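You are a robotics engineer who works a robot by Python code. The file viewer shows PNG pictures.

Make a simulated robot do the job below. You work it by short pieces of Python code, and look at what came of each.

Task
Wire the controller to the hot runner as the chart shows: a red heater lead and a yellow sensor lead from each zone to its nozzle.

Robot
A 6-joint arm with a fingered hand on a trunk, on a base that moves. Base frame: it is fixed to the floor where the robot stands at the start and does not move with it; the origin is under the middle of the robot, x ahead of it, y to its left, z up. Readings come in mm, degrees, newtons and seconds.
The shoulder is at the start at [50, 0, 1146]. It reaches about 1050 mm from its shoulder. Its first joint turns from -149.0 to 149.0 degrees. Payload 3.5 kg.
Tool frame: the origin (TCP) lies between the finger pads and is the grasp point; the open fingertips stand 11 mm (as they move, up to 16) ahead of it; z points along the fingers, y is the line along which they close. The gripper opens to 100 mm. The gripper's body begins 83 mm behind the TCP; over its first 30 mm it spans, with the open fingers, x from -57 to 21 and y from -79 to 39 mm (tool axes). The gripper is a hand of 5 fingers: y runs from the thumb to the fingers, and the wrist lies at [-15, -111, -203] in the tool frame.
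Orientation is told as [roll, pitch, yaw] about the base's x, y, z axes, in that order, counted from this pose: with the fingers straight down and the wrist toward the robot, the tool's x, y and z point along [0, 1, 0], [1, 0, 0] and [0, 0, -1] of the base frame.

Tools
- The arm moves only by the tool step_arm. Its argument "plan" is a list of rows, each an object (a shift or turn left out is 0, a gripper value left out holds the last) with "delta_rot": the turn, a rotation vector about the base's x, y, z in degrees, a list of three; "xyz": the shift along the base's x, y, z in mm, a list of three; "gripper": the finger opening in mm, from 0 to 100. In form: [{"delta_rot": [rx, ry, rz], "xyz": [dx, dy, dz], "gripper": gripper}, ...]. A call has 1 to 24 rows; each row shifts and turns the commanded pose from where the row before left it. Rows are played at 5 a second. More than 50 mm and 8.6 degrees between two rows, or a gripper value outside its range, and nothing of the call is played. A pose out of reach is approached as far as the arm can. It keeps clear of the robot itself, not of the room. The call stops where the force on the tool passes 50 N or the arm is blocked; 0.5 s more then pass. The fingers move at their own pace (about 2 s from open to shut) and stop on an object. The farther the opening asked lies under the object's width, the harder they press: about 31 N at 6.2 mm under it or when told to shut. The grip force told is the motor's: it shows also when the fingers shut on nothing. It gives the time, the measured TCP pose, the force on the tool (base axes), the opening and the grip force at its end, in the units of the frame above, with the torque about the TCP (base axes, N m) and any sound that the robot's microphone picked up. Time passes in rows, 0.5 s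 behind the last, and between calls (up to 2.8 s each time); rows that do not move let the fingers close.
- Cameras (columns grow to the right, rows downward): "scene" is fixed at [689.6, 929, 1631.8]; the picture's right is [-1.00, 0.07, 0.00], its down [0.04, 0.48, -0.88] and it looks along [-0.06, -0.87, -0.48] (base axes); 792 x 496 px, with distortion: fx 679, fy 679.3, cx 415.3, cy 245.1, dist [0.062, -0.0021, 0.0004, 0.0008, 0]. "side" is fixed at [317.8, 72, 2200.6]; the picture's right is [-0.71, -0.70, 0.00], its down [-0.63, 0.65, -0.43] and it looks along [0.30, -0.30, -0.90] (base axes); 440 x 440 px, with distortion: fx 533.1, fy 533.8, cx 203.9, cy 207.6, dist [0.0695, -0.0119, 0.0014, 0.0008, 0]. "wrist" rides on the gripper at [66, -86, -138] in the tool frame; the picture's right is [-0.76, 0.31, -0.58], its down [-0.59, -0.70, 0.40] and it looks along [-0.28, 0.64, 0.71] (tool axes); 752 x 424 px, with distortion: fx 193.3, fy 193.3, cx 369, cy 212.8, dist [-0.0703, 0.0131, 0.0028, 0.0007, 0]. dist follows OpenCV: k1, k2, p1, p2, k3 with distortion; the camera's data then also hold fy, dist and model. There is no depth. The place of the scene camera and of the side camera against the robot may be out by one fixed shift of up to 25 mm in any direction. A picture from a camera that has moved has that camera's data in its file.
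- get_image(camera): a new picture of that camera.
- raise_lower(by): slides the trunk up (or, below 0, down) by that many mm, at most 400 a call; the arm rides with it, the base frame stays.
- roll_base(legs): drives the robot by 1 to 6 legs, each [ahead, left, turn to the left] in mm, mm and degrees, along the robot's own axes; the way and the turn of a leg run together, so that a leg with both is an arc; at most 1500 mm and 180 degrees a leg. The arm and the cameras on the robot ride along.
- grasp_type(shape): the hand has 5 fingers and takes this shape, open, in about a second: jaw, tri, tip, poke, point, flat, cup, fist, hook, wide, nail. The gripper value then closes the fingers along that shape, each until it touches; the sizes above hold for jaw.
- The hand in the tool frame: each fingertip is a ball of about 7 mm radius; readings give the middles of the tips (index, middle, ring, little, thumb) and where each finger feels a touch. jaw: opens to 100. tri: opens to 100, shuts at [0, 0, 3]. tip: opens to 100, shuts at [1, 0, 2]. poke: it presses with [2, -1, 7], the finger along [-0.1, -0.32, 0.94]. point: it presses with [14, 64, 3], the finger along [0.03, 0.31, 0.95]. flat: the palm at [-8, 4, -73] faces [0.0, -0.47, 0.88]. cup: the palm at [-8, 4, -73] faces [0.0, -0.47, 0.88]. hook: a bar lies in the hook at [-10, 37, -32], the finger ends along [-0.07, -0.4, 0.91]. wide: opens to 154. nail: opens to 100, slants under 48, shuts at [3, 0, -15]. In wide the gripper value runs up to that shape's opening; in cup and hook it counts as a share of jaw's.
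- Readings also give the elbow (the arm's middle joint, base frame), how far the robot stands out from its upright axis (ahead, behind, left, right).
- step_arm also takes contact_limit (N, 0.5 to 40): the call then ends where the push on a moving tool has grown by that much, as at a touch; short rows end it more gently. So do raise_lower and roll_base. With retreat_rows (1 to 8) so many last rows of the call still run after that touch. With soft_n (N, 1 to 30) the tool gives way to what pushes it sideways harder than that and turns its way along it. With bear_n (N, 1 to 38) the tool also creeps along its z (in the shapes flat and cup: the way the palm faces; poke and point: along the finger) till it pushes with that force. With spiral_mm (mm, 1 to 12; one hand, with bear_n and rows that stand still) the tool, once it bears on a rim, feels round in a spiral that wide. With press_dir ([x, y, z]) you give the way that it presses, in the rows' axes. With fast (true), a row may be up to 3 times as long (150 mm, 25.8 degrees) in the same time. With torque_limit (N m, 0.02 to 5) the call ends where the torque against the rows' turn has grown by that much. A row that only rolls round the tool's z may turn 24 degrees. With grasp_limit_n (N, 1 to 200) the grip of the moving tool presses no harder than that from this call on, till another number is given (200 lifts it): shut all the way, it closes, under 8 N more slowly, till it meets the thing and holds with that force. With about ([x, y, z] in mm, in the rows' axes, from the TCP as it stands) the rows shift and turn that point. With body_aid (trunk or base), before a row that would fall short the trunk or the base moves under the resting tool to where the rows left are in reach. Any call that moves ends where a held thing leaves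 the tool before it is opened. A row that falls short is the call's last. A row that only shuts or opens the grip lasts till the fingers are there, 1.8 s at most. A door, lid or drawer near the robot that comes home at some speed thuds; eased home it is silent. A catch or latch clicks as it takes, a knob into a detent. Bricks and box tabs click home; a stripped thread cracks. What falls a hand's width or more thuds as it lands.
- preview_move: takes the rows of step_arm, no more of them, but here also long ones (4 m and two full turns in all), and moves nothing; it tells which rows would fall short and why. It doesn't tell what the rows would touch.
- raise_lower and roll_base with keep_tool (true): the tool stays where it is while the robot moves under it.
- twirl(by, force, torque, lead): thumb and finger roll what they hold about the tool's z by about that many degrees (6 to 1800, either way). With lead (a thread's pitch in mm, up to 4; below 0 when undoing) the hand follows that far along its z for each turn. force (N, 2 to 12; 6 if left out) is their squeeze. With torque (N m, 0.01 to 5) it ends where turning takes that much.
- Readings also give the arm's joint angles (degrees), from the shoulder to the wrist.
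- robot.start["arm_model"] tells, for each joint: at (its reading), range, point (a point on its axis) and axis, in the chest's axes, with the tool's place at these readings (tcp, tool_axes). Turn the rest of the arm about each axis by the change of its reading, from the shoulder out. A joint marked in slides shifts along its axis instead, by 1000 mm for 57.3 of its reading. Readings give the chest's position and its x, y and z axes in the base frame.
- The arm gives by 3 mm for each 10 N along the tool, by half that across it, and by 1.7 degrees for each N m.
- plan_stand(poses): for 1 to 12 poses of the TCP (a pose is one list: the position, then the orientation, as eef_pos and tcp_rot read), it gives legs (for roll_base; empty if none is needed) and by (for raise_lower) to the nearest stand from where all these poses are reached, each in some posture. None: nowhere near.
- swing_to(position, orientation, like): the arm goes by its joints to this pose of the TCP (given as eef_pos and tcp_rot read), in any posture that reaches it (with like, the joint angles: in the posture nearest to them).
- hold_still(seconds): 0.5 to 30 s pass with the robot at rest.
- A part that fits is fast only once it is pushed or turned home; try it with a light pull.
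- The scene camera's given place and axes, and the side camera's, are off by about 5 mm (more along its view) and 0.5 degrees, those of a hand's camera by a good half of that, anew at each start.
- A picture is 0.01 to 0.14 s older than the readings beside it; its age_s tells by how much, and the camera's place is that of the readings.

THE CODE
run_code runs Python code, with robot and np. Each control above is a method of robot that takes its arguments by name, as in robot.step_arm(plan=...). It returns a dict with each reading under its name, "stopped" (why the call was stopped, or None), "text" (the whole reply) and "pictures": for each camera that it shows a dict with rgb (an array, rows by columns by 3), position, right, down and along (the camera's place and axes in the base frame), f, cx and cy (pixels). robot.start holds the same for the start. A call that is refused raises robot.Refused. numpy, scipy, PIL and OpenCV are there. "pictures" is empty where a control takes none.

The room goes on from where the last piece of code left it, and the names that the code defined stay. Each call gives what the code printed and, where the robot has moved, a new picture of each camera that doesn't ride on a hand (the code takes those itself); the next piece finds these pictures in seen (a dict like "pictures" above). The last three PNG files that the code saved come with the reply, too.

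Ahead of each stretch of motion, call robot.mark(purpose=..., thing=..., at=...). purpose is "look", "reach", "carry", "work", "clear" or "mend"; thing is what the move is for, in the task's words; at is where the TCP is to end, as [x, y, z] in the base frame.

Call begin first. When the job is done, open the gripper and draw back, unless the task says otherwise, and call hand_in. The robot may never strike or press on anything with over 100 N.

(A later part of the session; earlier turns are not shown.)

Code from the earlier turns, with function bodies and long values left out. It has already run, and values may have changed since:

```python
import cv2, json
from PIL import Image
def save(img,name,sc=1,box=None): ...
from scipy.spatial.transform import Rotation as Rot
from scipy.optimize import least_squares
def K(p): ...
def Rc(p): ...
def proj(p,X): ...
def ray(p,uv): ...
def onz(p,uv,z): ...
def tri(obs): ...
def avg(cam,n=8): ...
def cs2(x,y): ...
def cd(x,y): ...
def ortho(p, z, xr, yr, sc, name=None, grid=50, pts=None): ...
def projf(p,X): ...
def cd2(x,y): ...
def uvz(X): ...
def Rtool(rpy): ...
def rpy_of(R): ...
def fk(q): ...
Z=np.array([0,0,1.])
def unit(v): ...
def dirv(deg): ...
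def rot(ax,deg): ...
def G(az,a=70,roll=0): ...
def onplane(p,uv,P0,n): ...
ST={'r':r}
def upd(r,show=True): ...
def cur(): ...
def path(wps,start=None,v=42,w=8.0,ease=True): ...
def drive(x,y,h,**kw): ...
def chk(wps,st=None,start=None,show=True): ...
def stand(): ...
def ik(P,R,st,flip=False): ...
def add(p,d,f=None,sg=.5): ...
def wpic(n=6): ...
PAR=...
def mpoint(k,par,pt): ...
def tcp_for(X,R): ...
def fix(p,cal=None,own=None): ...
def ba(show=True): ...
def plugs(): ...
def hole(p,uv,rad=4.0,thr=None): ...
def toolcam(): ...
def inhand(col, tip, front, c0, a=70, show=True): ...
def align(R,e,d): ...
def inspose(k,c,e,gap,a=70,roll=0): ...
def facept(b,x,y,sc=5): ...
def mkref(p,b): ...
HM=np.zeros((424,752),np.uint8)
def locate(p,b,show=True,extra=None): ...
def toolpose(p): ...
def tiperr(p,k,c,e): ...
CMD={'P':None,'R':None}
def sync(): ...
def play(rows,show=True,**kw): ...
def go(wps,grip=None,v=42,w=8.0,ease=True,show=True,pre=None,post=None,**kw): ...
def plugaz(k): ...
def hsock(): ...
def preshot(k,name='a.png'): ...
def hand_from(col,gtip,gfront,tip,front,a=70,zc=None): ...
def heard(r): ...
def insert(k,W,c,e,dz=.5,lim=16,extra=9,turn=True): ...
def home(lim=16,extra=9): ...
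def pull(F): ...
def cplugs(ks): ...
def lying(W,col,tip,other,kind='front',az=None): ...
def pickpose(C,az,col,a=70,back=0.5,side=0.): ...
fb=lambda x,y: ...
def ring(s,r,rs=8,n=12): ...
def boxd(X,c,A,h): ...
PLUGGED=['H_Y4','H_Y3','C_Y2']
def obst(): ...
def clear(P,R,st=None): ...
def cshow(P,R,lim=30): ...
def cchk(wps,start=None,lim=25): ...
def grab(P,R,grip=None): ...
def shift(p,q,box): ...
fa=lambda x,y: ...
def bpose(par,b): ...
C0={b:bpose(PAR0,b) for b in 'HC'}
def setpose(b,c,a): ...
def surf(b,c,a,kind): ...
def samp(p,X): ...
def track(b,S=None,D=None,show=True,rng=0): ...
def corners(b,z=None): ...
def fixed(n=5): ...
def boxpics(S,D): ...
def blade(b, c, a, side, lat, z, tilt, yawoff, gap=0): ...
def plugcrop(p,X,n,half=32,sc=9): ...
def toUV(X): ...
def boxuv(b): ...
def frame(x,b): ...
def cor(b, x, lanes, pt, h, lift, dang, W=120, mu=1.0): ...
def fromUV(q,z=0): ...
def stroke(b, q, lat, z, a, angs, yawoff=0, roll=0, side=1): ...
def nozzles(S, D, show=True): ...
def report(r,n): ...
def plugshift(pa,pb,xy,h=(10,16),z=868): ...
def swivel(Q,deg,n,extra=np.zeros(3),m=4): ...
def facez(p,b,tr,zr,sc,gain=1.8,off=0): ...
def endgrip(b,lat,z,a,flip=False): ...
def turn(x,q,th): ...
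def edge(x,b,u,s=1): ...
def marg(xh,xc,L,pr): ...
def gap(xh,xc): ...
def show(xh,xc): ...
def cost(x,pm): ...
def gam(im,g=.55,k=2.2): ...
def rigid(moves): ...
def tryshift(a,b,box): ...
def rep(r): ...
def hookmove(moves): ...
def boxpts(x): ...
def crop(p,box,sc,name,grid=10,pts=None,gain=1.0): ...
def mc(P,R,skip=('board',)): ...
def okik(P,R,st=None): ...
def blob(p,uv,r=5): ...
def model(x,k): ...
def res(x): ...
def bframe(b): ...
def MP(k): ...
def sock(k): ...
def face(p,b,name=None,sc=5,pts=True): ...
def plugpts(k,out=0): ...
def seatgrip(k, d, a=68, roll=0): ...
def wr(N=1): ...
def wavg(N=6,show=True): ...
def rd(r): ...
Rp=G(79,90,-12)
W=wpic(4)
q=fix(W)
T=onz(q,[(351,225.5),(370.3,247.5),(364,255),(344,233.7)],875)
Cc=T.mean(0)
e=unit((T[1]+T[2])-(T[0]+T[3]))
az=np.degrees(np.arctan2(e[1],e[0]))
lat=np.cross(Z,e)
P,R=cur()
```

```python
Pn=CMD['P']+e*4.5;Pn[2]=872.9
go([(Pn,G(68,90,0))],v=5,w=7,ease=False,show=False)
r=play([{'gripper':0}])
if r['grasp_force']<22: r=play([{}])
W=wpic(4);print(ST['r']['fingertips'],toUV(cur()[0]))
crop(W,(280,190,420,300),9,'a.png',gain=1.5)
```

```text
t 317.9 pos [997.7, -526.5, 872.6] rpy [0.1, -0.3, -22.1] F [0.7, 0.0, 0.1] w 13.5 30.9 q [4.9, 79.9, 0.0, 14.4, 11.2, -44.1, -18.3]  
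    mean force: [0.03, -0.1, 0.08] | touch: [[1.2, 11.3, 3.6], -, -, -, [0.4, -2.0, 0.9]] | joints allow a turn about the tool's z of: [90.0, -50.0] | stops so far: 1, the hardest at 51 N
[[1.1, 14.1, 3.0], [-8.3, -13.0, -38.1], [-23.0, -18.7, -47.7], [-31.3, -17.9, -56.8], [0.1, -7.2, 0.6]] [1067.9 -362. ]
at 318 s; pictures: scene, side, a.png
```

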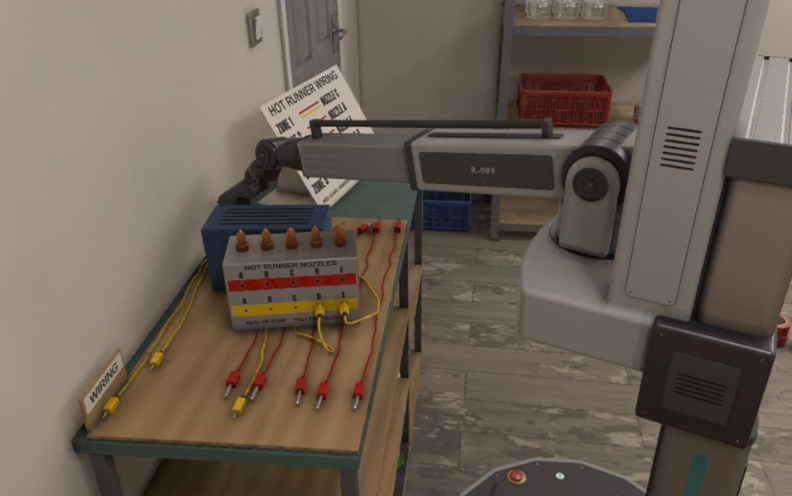

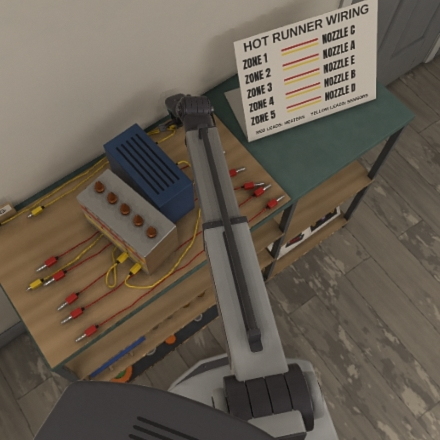

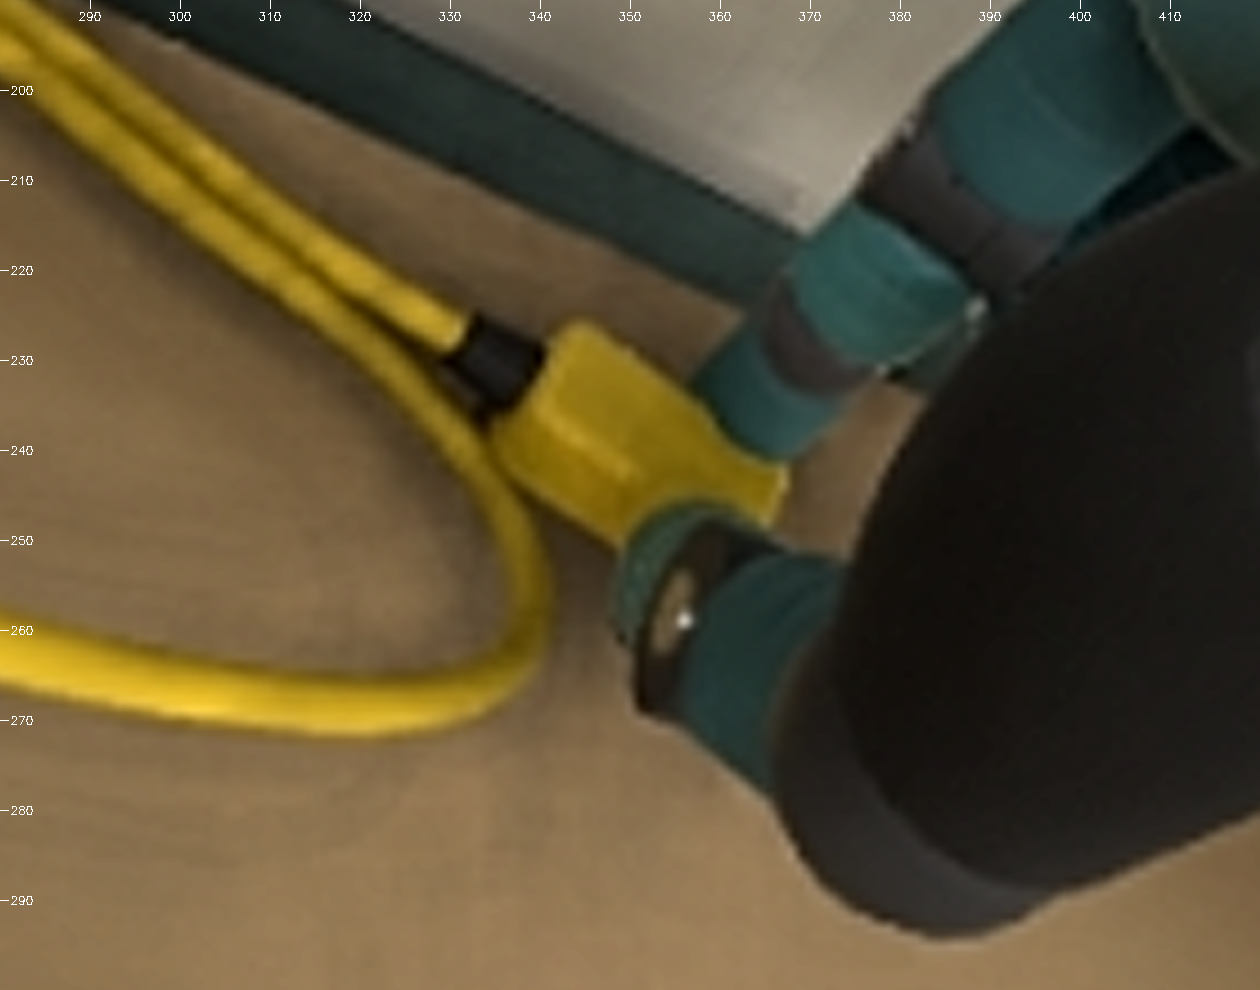

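```python
P=CMD['P'].copy()
lay=np.array([905,-492,873.6])
arc=[(P+np.array([-7,-16,12]),G(64,90,0)),(np.array([955,-575,893.]),G(35,90,0)),(np.array([922,-563,897.]),G(-3,88,3)),(np.array([904,-528,891.]),G(-48,87,5)),(lay+np.array([0,-2,7]),G(-75,88,5)),(lay,None)]
cchk(arc,lim=40)
robot.mark(purpose='carry',thing='yellow sensor lead by the wall, controller end',at=lay.tolist())
r=go(arc,v=14,w=8)
W=wpic(4);print(ST['r']['fingertips']);S,D=fixed(4)
Image.fromarray(cv2.resize(np.clip(W['rgb']*1.3,0,255).astype(np.uint8),None,fx=1.9,fy=1.9,interpolation=cv2.INTER_CUBIC)).save('b.png')
crop(S,(70,250,250,440),6,'a.png',gain=1.3)
```

```text
rows 20 ok min [  -2.6   79.9  713.4  -33.5 -104.   -18.4] max [  5.8  82.3 788.4  11.2 -43.9 137.1]
clearance {'C': (22, 'cam', 0), 'wall': (6, 'kn', 0), 'board': (18, 'thumb', 0), 'C_Y2': (25, 'pip', 20)}
t 322.5 pos [905.0, -491.9, 872.8] rpy [2.0, 5.1, -164.8] F [-0.1, 0.0, -0.2] w 13.4 30.9 q [-2.5, 81.4, 0.0, 17.7, -23.0, -103.7, 136.9]  
    touch: [[1.1, 11.4, 3.2], -, -, -, [0.9, -2.7, 1.2]] | joints allow a turn about the tool's z of: [20.0, -260.0] | stops so far: 1, the hardest at 51 N
[[1.1, 14.1, 3.0], [-7.4, -14.5, -48.8], [-22.1, -18.8, -54.6], [-32.2, -16.0, -63.4], [2.8, -7.0, 1.3]]
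at 323 s; pictures: scene, side, b.png, a.png
```

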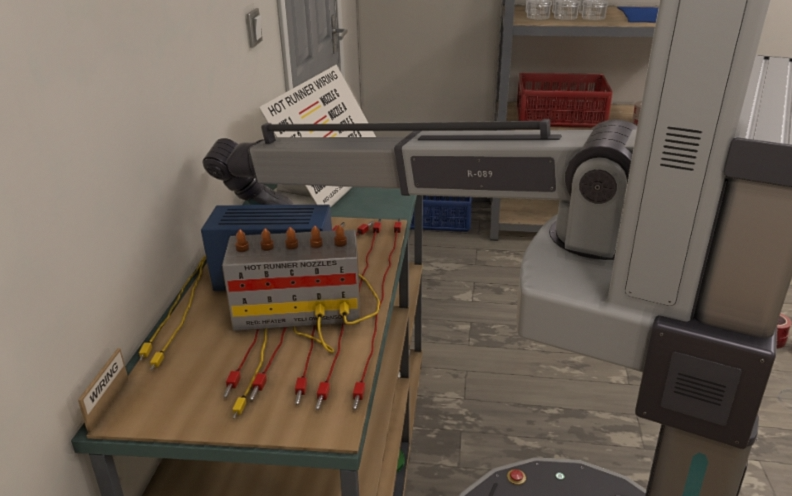

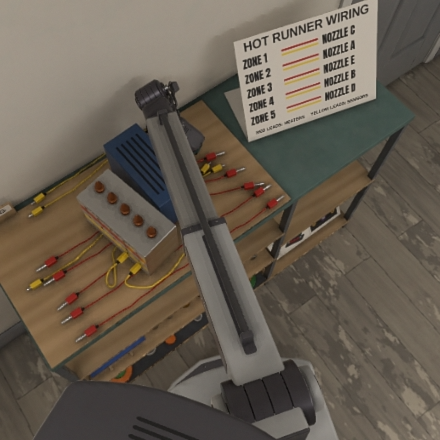

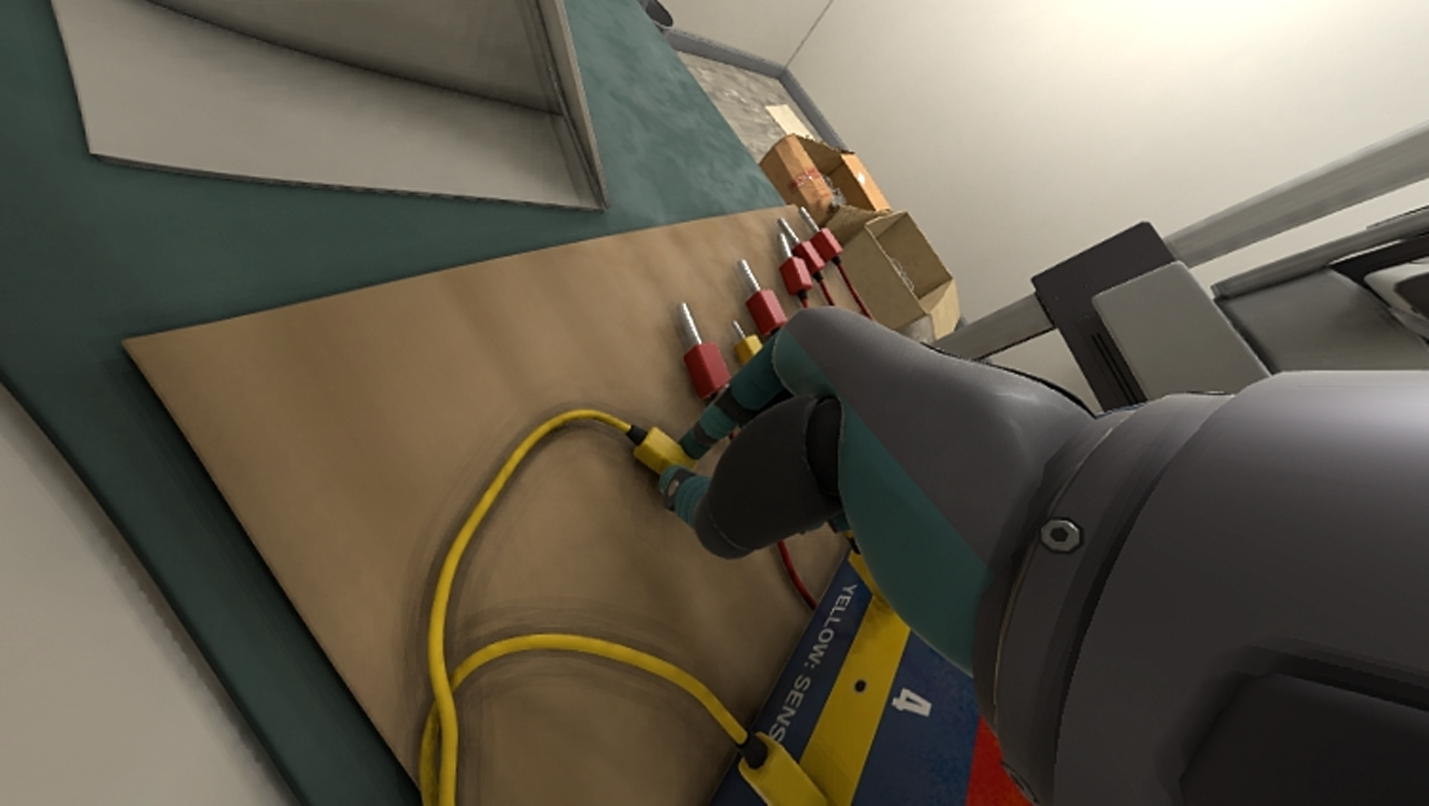

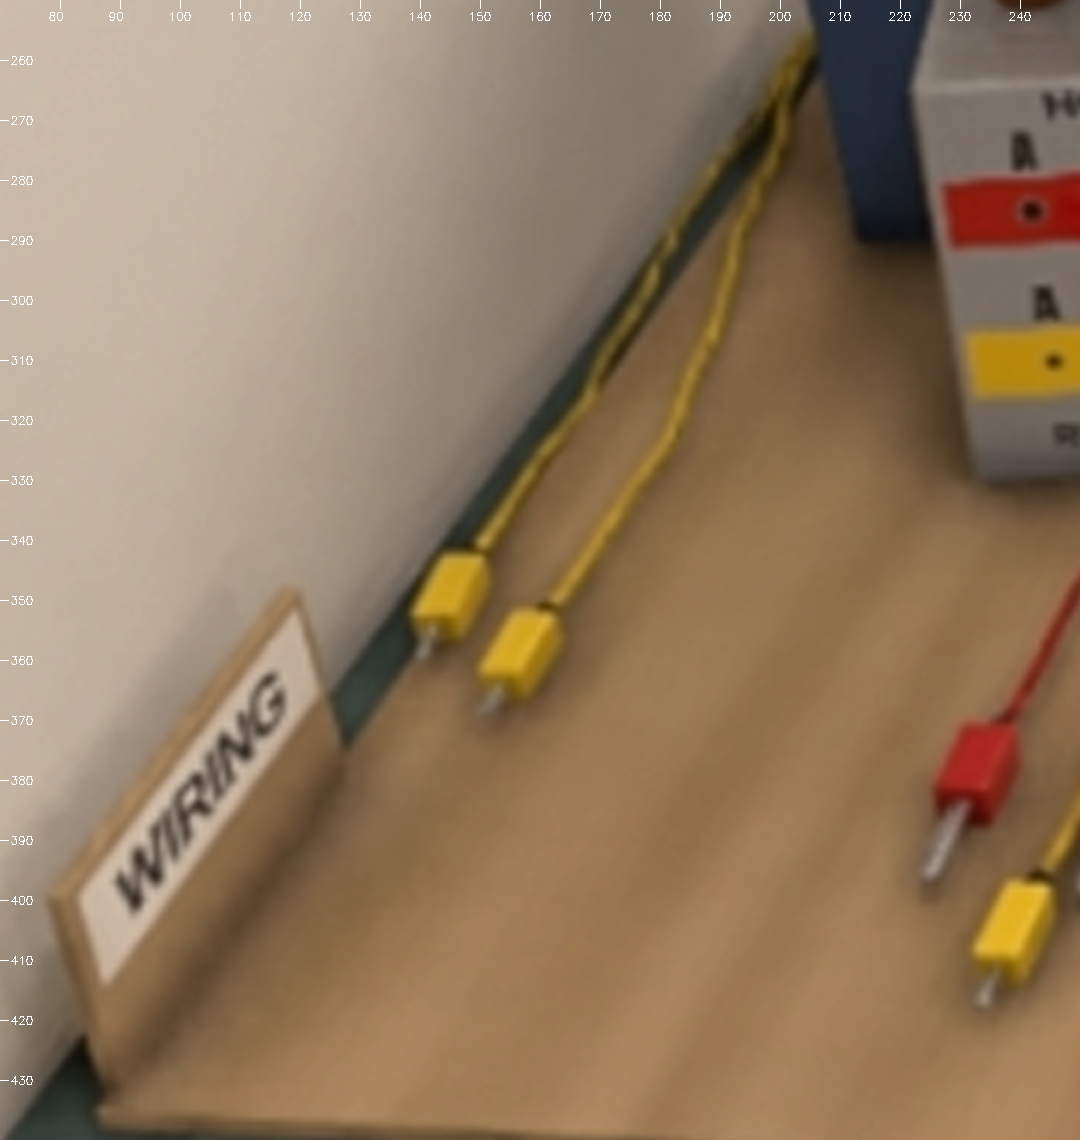

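```python
P,R=cur();C=np.array([896,-506,867.5]);az=124
Pg,Rg=pickpose(C,az,'Y',a=78,back=3)
wps=[(P+Z*22,R),(np.array([899,-506,925.]),G(-30,88,4)),(np.array([901,-510,928.]),G(50,84,0)),(Pg+Z*33+np.array([6,6,0]),Rg)]
cchk(wps,lim=40)
robot.mark(purpose='reach',thing='yellow sensor lead, controller end',at=Pg.tolist())
play([{'gripper':26}],show=False)
go(wps,v=14,w=8.4)
W=wpic(5);WI=W
Image.fromarray(cv2.resize(np.clip(W['rgb']*1.3,0,255).astype(np.uint8),None,fx=1.9,fy=1.9,interpolation=cv2.INTER_CUBIC)).save('b.png')
crop(W,(280,210,400,320),10,'a.png',gain=1.5,pts=proj(fix(W),[C,C+dirv(az)*28,C+dirv(az)*14]))
```

```text
rows 27 ok min [  -3.3   81.3  626.6  -33.3 -105.2  -78. ] max [ 14.   84.5 788.1  38.7 -45.9 137. ]
clearance {'C': (33, 'wrist', 0), 'C_Y2': (25, 'pip', 0), 'wall': (20, 'j6', 0), 'board': (21, 'thumb', 0)}
t 327.6 pos [899.9, -508.8, 927.1] rpy [5.4, 2.2, -67.3] F [0.2, 0.7, 0.9] w 25.0 0.1 q [2.7, 83.6, 0.0, 8.9, -19.1, -53.1, 43.8]  
    joints allow a turn about the tool's z of: [110.0, -150.0] | stops so far: 1, the hardest at 51 N
t 330.7 pos [903.9, -502.1, 907.1] rpy [12.0, 0.0, 33.9] F [0.5, -0.1, -0.8] w 25.0 0.0 q [13.9, 82.4, 0.0, 16.4, 38.7, -86.2, -78.0]  
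    joints allow a turn about the tool's z of: [180.0, 0.0] | stops so far: 1, the hardest at 51 N
at 331 s; pictures: scene, side, b.png, a.png
```

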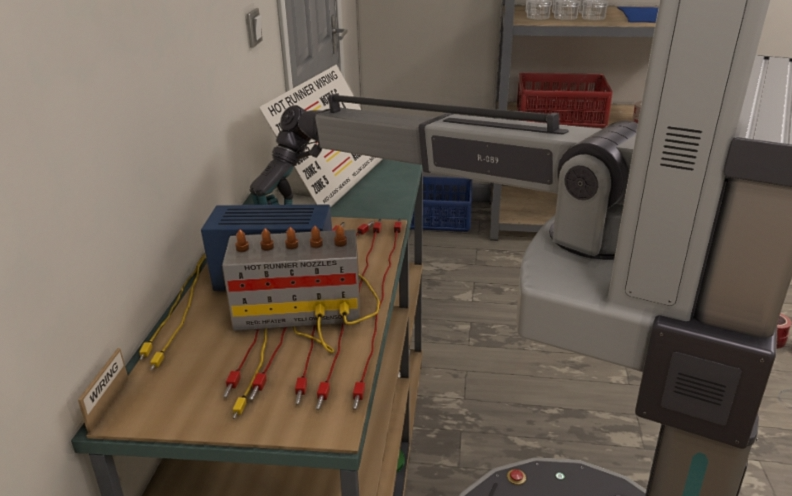

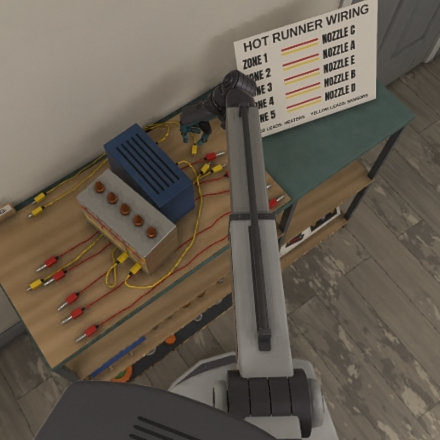

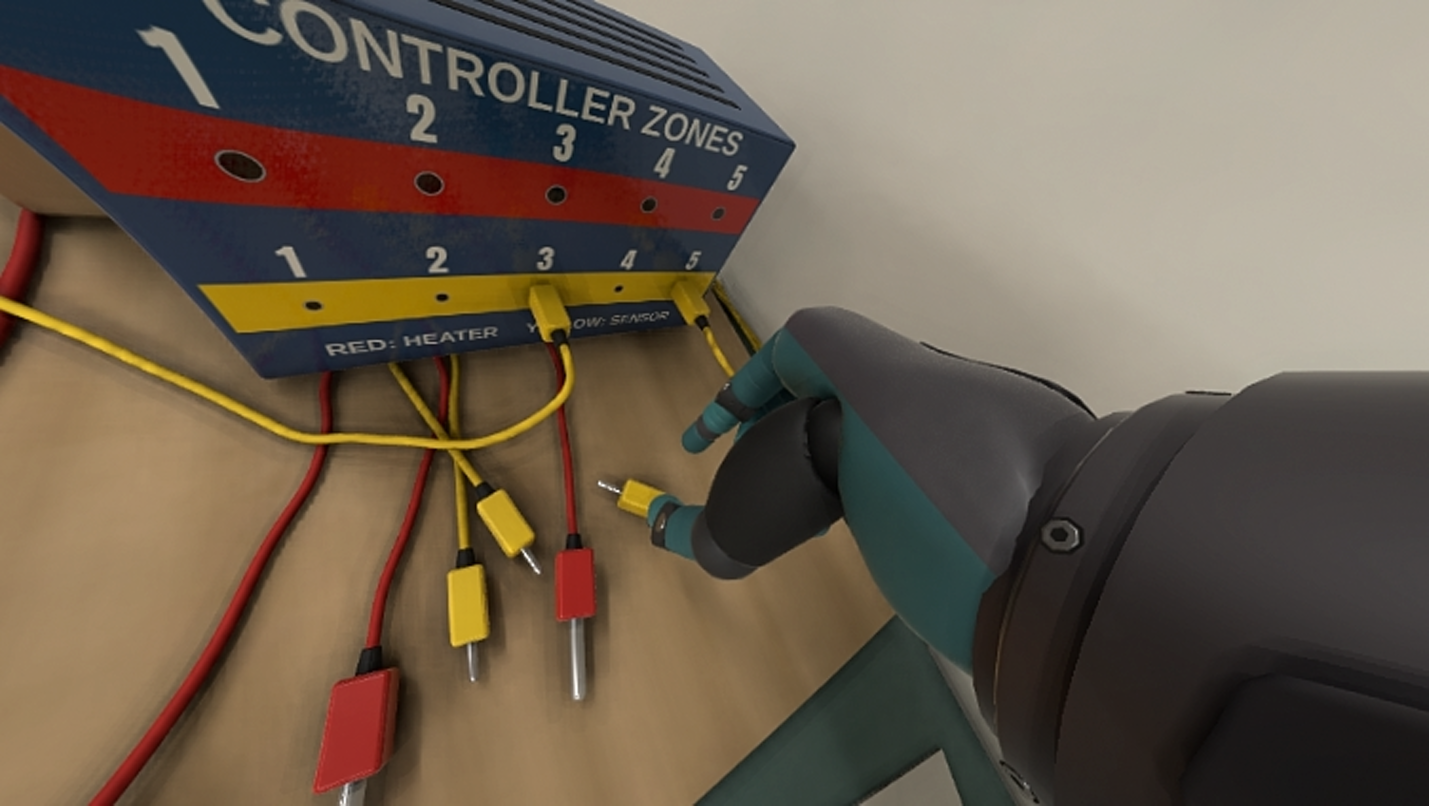

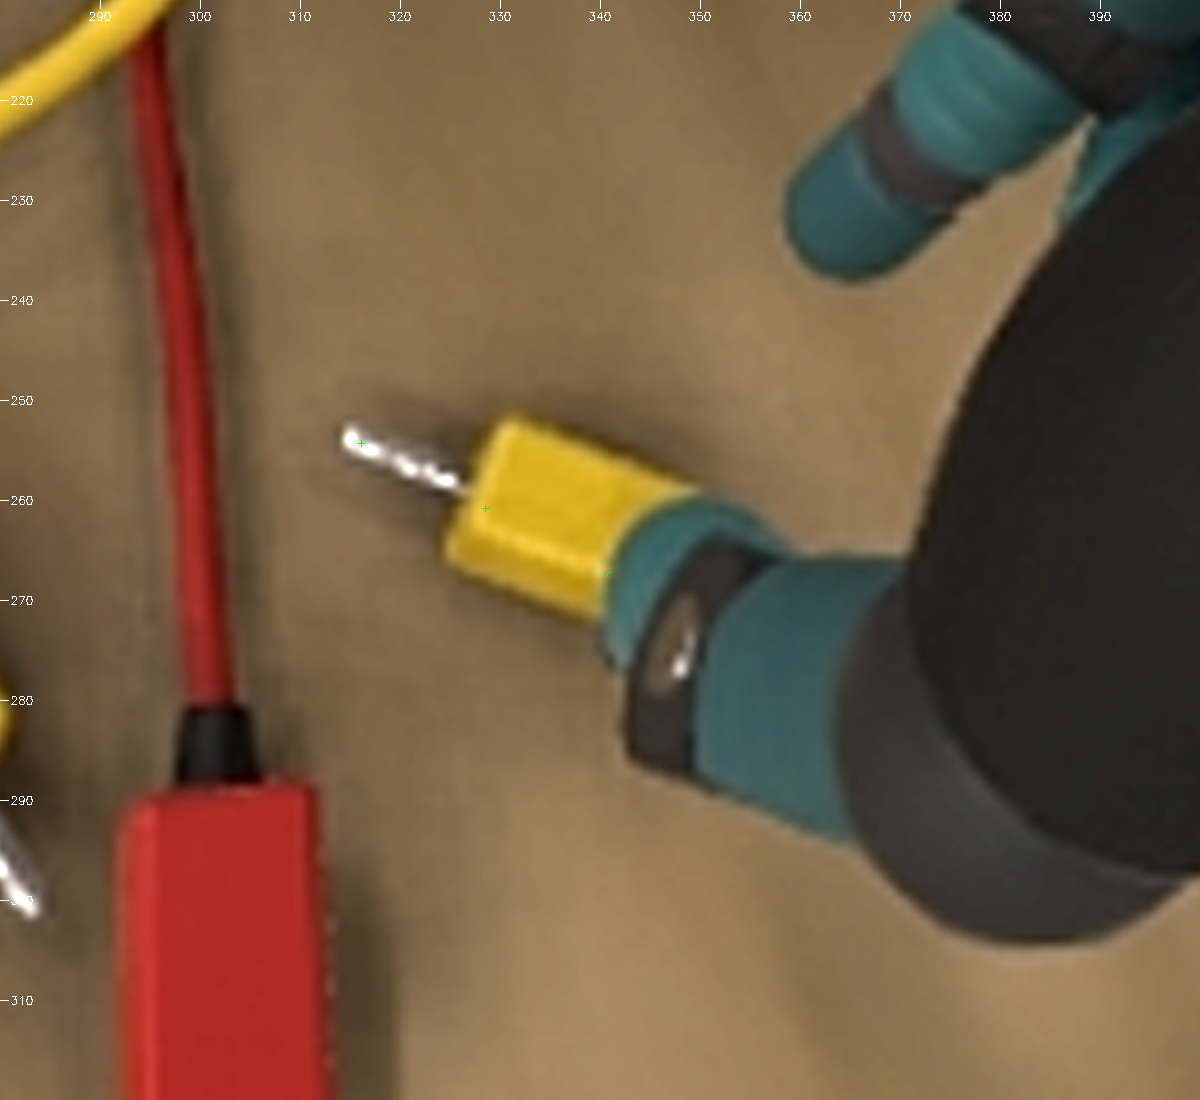

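```python
def sockblobs(p,b,skip=()):
    q=fix(p,own=np.zeros(6));o,t,up,n=bframe(b);ob={}
    for c in 'RY':
        for i in range(5):
            k='%s_%s%d'%(b,c,i)
            if k in PLUGGED or k in skip: continue
            g=np.arange(-9,9.01,.25);T,U=np.meshgrid(g,g);X=MP(k)+T[...,None]*t+U[...,None]*up
            uv=projf(q,X.reshape(-1,3)).reshape(T.shape+(2,)).astype(np.float32)
            if uv.min()<0 or uv[...,0].max()>751 or uv[...,1].max()>423 or HM[int(uv[36,36,1]),int(uv[36,36,0])]: continue
            I=cv2.remap(p['rgb'][...,0].astype(np.float32),uv[...,0],uv[...,1],cv2.INTER_CUBIC);rr=3.9 if c=='R' else 1.9
            ker=(np.hypot(*np.meshgrid(*[np.arange(-20,21)*.25]*2))<rr).astype(np.float32);Sm=cv2.filter2D(I,-1,ker/ker.sum(),borderType=cv2.BORDER_REPLICATE)
            Sm[np.hypot(T,U)>5.5]=1e3;j=np.unravel_index(Sm.argmin(),Sm.shape);near=np.hypot(T-T[j],U-U[j]);bg=np.median(I[(near>rr+1.5)&(near<rr+3.5)]);lo=I[near<rr].min()
            if lo>.75*bg: continue
            w=np.clip((bg+lo)/2+.2*(bg-lo)-I,0,.45*(bg-lo))*(near<rr+1.2);ct,cu=(w*T).sum()/w.sum(),(w*U).sum()/w.sum()
            ob[k]=tuple(proj(q,MP(k)+ct*t+cu*up)[0])
    return ob
def refit(ps,b,apply=True,skip=(),sg=(4,4,2,.5,.4,.4)):
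    OB=[(p,sockblobs(p,b,skip)) for p in ps];P0=dict(PAR);c_,a_=bpose(PAR,b)
    def setx(x):
        setpose(b,c_+np.r_[x[:2],0],a_+x[2]);PAR[b+'k']=P0[b+'k']+x[4];PAR[b+'p']=P0[b+'p']+x[5]
        for c in 'RY': PAR[b+'z'+c]=P0[b+'z'+c]+x[3]
    def res(x):
        setx(x);o=list(x[:6]/np.array(sg))
        for i,(p,ob) in enumerate(OB):
            own=x[6+6*i:12+6*i];q=fix(p,own=own);o+=list(own/np.r_[[.8]*3,[.2]*3])
            for k in ob: o+=list((proj(q,MP(k))[0]-ob[k])/.4)
        return np.array(o)
    so=least_squares(res,np.zeros(6+6*len(ps)),loss='soft_l1');setx(so.x);c,a=bpose(PAR,b)
    print([list(ob) for _,ob in OB],'d',np.round(so.x[:6],2).tolist(),'res',np.round(so.fun[12:],1),'| centre',c[:2],'az %.1f moved %.1f'%(a,np.linalg.norm(c-C0[b][0])))
    if not apply: PAR.update(P0)
    else:
        for i,p in enumerate(ps): p['own']=so.x[6+6*i:12+6*i]
refit([WI],'C');print(WI['own']);face(WI,'C','a.png')
C,az=lying(WI,'Y',(314,253.3),(327.3,259.2),'front')
for a in (70,73,76):
    Pg,Rg=pickpose(C,az-3,'Y',a=a,back=4);print(a,okik(Pg,Rg),mc(Pg,Rg),ik(Pg,Rg,stand()).round())
```

```text
[['C_R0', 'C_R1', 'C_R2', 'C_R3', 'C_R4', 'C_Y0', 'C_Y1', 'C_Y3']] d [0.3, -1.83, -0.45, 0.24, -0.26, -0.18] res [-0.1  0.1 -0.   0.  -0.2  0.2  0.2  0.  -0.   0.1  0.3 -0.1  0.1 -0.1 -0.3 -0.2] | centre [ 891.9 -331.2] az -95.5 moved 41.9
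[-0.   0.1 -0.8 -0.  -0.1  0. ]
plug [ 896.2 -503.3  867.5] az 128.2 len 14.5
70 True (10, 'chart', 'j6') [ 15.  80. 799.  40. -91. -76.]
73 True (21, 'chart', 'j6') [ 14.  80. 789.  39. -89. -78.]
76 True (32, 'chart', 'j6') [ 14.  80. 778.  39. -87. -80.]
at 331 s; pictures: a.png
```

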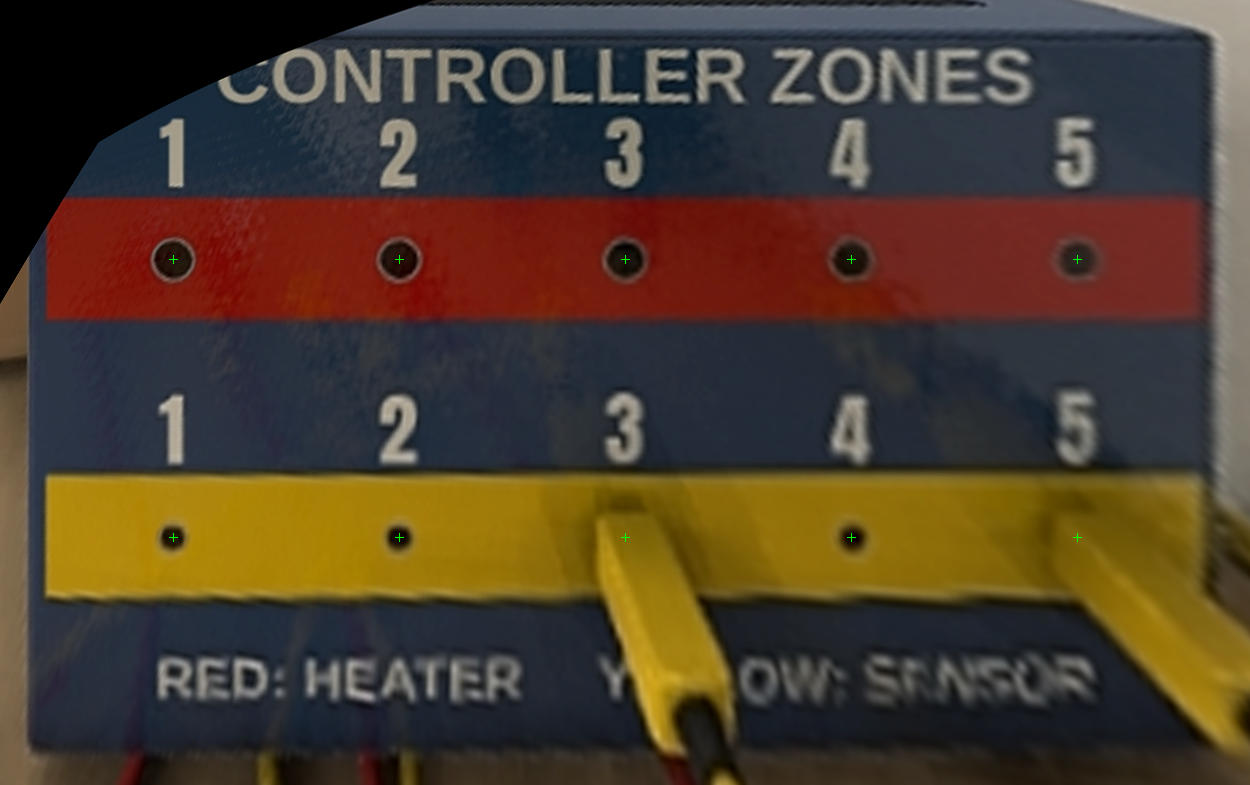

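```python
A=74;Pg,Rg=pickpose(C,126,'Y',a=A,back=4.5)
wps=[(Pg+Z*16+np.array([2,2,0]),Rg),(Pg,Rg)];cchk(wps,lim=40)
robot.mark(purpose='reach',thing='yellow sensor lead, controller end',at=Pg.tolist())
go(wps,v=12,w=7,show=False)
def shut():
    r=play([{'gripper':0}])
    if r['grasp_force']<22: r=play([{}])
    W=wpic(4);ST['gp']=W;ST['gcmd']=CMD['P'].copy();print(ST['r']['fingertips']);return W
W=shut()
crop(W,(305,205,390,275),12,'a.png',gain=1.5)
```

```text
rows 1 ok min [ 13.7  79.8 764.1  38.7 -88.8 -79.2] max [ 14.4  82.3 787.4  39.1 -86.  -77.9]
clearance {'chart': (23, 'j6', 1), 'board': (18, 'thumb', 1)}
t 335.0 pos [902.9, -503.6, 902.6] rpy [12.7, 0.1, 34.5] F [0.2, 0.0, -0.6] w 4.3 0.0 q [14.0, 82.1, 0.0, 16.6, 38.7, -86.8, -78.1]  
    mean force: [0.02, -0.01, -0.13] | joints allow a turn about the tool's z of: [180.0, 0.0] | stops so far: 1, the hardest at 51 N
t 335.7 pos [902.9, -503.6, 902.6] rpy [12.7, 0.1, 34.5] F [0.1, 0.6, 0.3] w 10.7 0.0 q [14.0, 82.1, 0.0, 16.6, 38.7, -86.8, -78.1]  
    mean force: [-0.37, 0.22, 0.17] | joints allow a turn about the tool's z of: [180.0, 0.0] | stops so far: 1, the hardest at 51 N
[[2.0, 10.4, 1.6], [-9.1, -10.9, -32.1], [-24.2, -17.3, -41.4], [-33.2, -15.8, -49.0], [0.1, -6.8, 3.8]]
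at 337 s; pictures: scene, side, a.png
```

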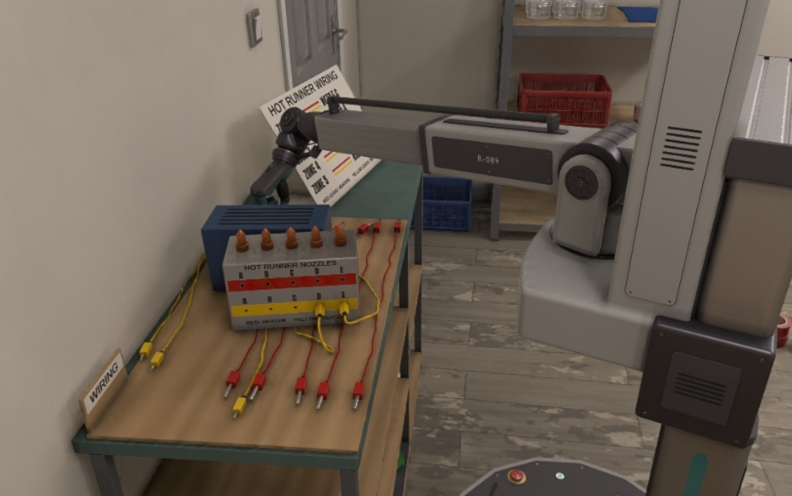

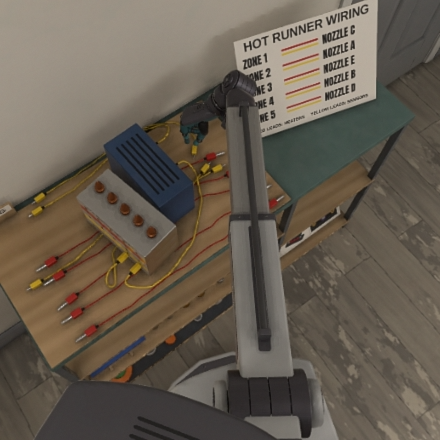

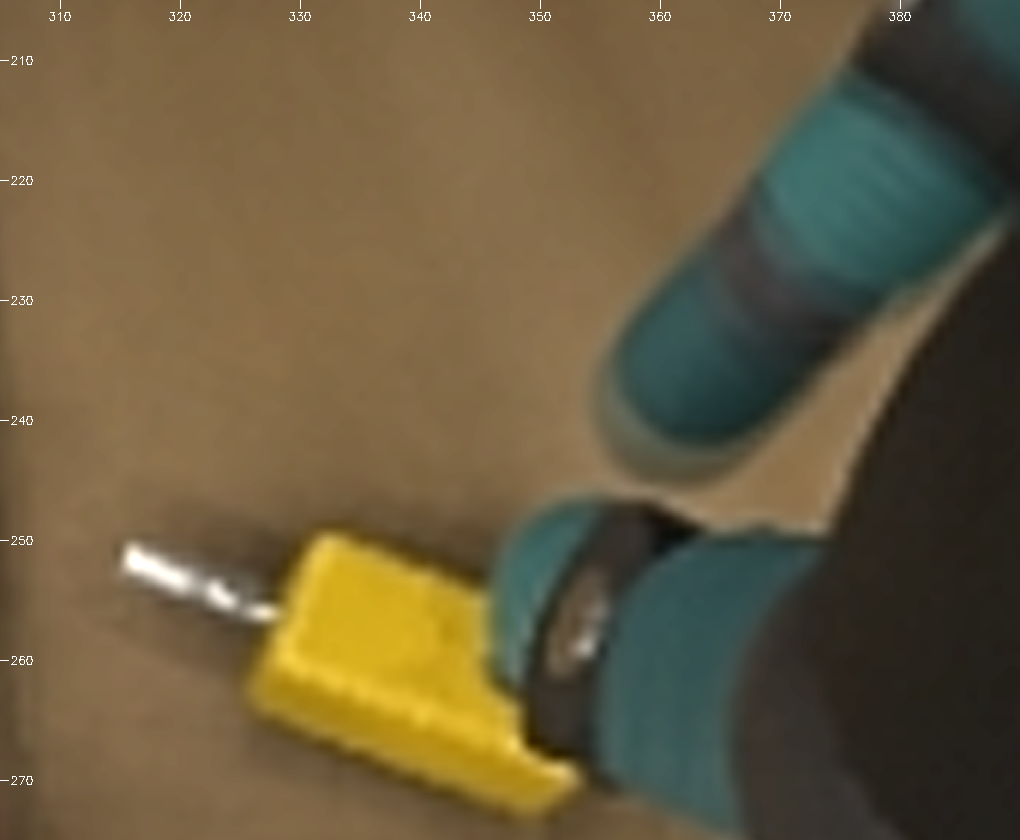

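```python
print(CMD['P'],Pg,ST['r']['text'])
rows,_,_=path([(Pg+Z*16+np.array([2,2,0]),Rg),(Pg,Rg)],(CMD['P'],CMD['R']),12,7);print(rows);print(robot.preview_move(plan=rows)['text'])
```

```text
[ 902.2 -504.5  896.2] [ 899.5 -507.9  873.2] t: 335.7
eef_pos: [902.9, -503.6, 902.6]
tcp_rot: [12.7, 0.1, 34.5]
force: [0.1, 0.6, 0.3]
mean force: [-0.37, 0.22, 0.17]
moment: [0.01, -0.02, -0.02]
grip_width: 10.7
grasp_force: 0.0
shape: tip
fingertips: [[2.0, 10.4, 1.6], [-9.1, -10.9, -32.1], [-24.2, -17.3, -41.4], [-33.2, -15.8, -49.0], [0.1, -6.8, 3.8]]
joint angles: [14.0, 82.1, 0.0, 16.6, 38.7, -86.8, -78.1]
elbow: [775.4, -544.0, 1108.8]
joints allow a turn about the tool's z of: [180.0, 0.0]
trunk travel left (down, up): [-699.0, 11.0]
robot x, y, heading: [252.4, -60.1, -30.0]
stands out: [865.0, 326.0, 310.0, 310.0]
chest position: [254.0, -60.3, 1203.6]
chest axes: [[0.8656, -0.5007, 0.0003], [0.5007, 0.8656, -0.0003], [-0.0001, 0.0004, 1.0]]
stops so far: 1, the hardest at 51 N
[{'xyz': [-1.1384131155546129, -2.027358335633835, -11.47933227594774], 'delta_rot': [2.1581115491757368, 1.429223308122389, 1.1734168246835626]}, {'xyz': [-1.5124165540396461, -1.3305659131071366, -11.555867724052291], 'delta_rot': [0.0, 0.0, 0.0]}]
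would fall short: row 1 (row 1: the arm would meet the robot's body; short by 12.0 mm and 3.0 degrees; no clear posture reaches the last pose from here; it does with the base 71.0 mm ahead and -71.0 to the left; it does with the tool turned by [-3.0, -14.0, -3.0] degrees about the base axes; with body_aid the robot looks for a place from which the rows are in reach)
fingertips at the last pose, as now bent (base frame): [[911.0, -498.0, 877.0], [902.0, -528.0, 908.0], [907.0, -545.0, 913.0], [914.0, -553.0, 918.0], [894.0, -510.0, 876.0]]
at 337 s; pictures: scene, side
```

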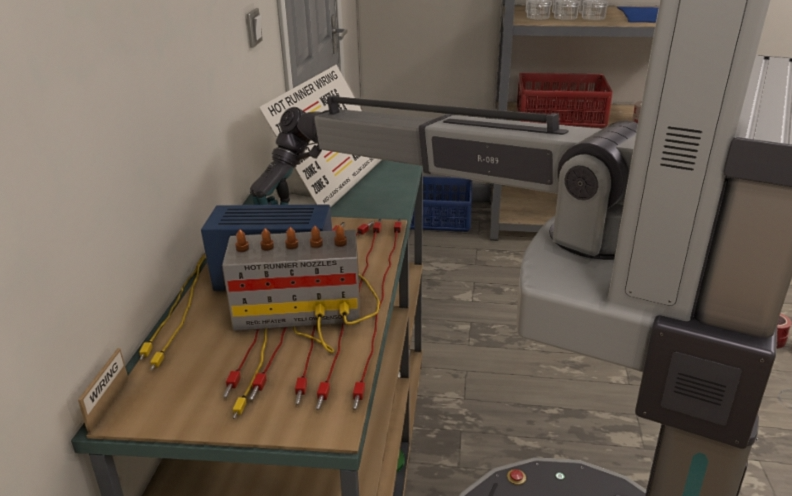

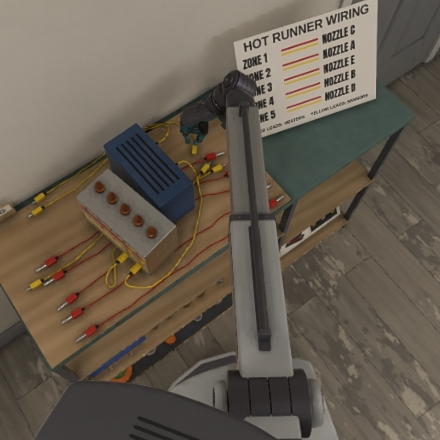

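```python
sync()
def pv(wps,start=None):
    # ask the robot whether the path from the commanded pose is in reach
    rows,_,_=path(wps,(CMD['P'],CMD['R']),48,8.4,False)
    if len(rows)>24:
        P0,R0=CMD['P'],CMD['R'];rows=[]
        for p,r_ in wps:
            r_=R0 if r_ is None else r_;rows.append({'xyz':(np.array(p)-P0).tolist(),'delta_rot':np.degrees(Rot.from_matrix(r_@R0.T).as_rotvec()).tolist()});P0,R0=np.array(p,float),r_
    tx=robot.preview_move(plan=rows)['text'].split('\n')[0];return tx.startswith('every row'),tx
def go(wps,grip=None,v=42,w=8.0,ease=True,show=True,pre=None,post=None,**kw):
    assert chk(wps,start=(CMD['P'],CMD['R']),show=False)
    ok,tx=pv(wps);assert ok,tx
    rows,P,R=path(wps,(CMD['P'],CMD['R']),v,w,ease)
    if grip is not None: rows[0]['gripper']=grip
    r=play((pre or [])+rows+(post or []),show,**kw)
    if r['stopped'] and not show: print('STOP',r['stopped'])
    return r
for a,az_,ro in ((76,128,0),(78,128,0),(80,128,0),(76,122,0),(74,120,0),(76,128,4),(76,128,-4),(77,133,0)):
    Pg,Rg=pickpose(C,az_,'Y',a=a,back=5);Rg=G(az_,a,ro);print(a,az_,ro,ik(Pg,Rg,stand()).round(),mc(Pg,Rg),pv([(Pg+Z*16,Rg),(Pg,Rg)])[1][:90])
```

```text
76 128 0 [ 14.  80. 785.  39. -88. -82.] (26, 'chart', 'j6') would fall short: row 1 (row 1: the arm would meet the robot's body; short by 28.0 mm and 
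78 128 0 [ 14.  80. 778.  38. -87. -83.] (33, 'chart', 'j6') every row is in reach
80 128 0 [ 14.  80. 771.  38. -85. -84.] (40, 'chart', 'j6') every row is in reach
76 122 0 [ 15.  80. 772.  39. -85. -77.] (37, 'chart', 'j6') every row is in reach
74 120 0 [ 15.  80. 775.  40. -85. -75.] (34, 'chart', 'j6') every row is in reach
76 128 4 [ 13.  80. 786.  35. -88. -80.] (30, 'chart', 'j6') would fall short: row 1 (row 1: the arm would meet the robot's body; short by 28.0 mm and 
76 128 -4 [ 15.  79. 785.  42. -89. -84.] (23, 'chart', 'j6') would fall short: row 1 (row 1: the arm would meet the robot's body; short by 28.0 mm and 
77 133 0 [ 14.  80. 792.  38. -91. -86.] (21, 'chart', 'j6') would fall short: row 1 (row 1: the arm would meet the robot's body; short by 8.0 mm and 6
at 337 s; pictures: scene, side
```

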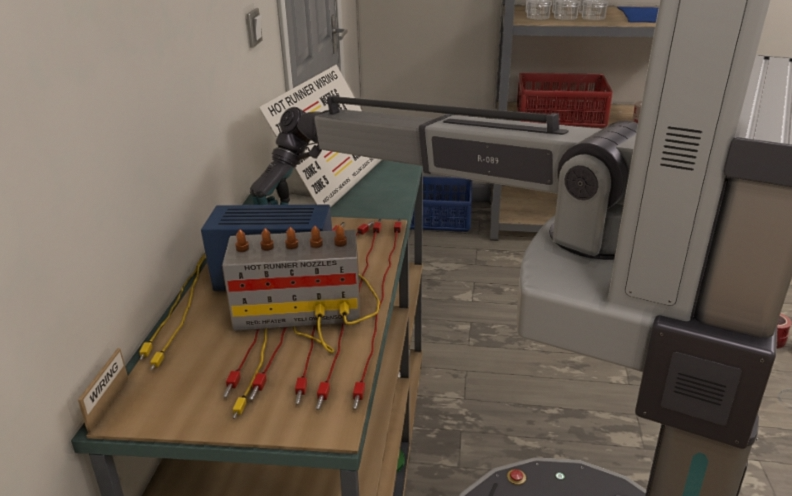

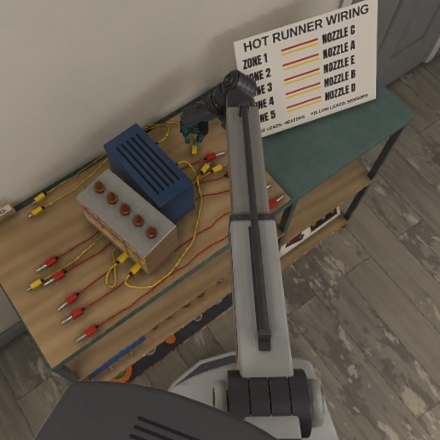

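```python
A=77;Pg,Rg=pickpose(C,124,'Y',a=A,back=5)
robot.mark(purpose='reach',thing='yellow sensor lead, controller end',at=Pg.tolist())
go([(Pg+Z*17,Rg),(Pg,Rg)],grip=26,v=6,w=7)
W=shut()
crop(W,(305,205,390,275),12,'a.png',gain=1.5)
```

```text
t 338.7 pos [900.0, -508.8, 872.8] rpy [13.1, -0.2, 33.9] F [0.0, 1.1, 0.5] w 22.6 0.0 q [14.5, 79.9, 0.0, 16.9, 39.1, -85.4, -79.4]  
    joints allow a turn about the tool's z of: [170.0, 0.0] | stops so far: 1, the hardest at 51 N
t 340.6 pos [900.0, -508.8, 873.0] rpy [13.1, -0.2, 33.9] F [0.0, -0.1, -0.9] w 6.9 30.9 q [14.5, 79.9, 0.0, 16.9, 39.1, -85.4, -79.4]  
    mean force: [-0.18, -0.14, 0.05] | touch: [[0.7, 9.8, 2.6], -, -, -, [1.2, -3.3, 1.5]] | joints allow a turn about the tool's z of: [170.0, 0.0] | stops so far: 1, the hardest at 51 N
[[1.1, 13.4, 3.8], [-9.2, -13.1, -35.8], [-23.8, -18.7, -46.0], [-31.1, -17.0, -56.6], [0.6, -6.3, 2.1]]
at 341 s; pictures: scene, side, a.png
```

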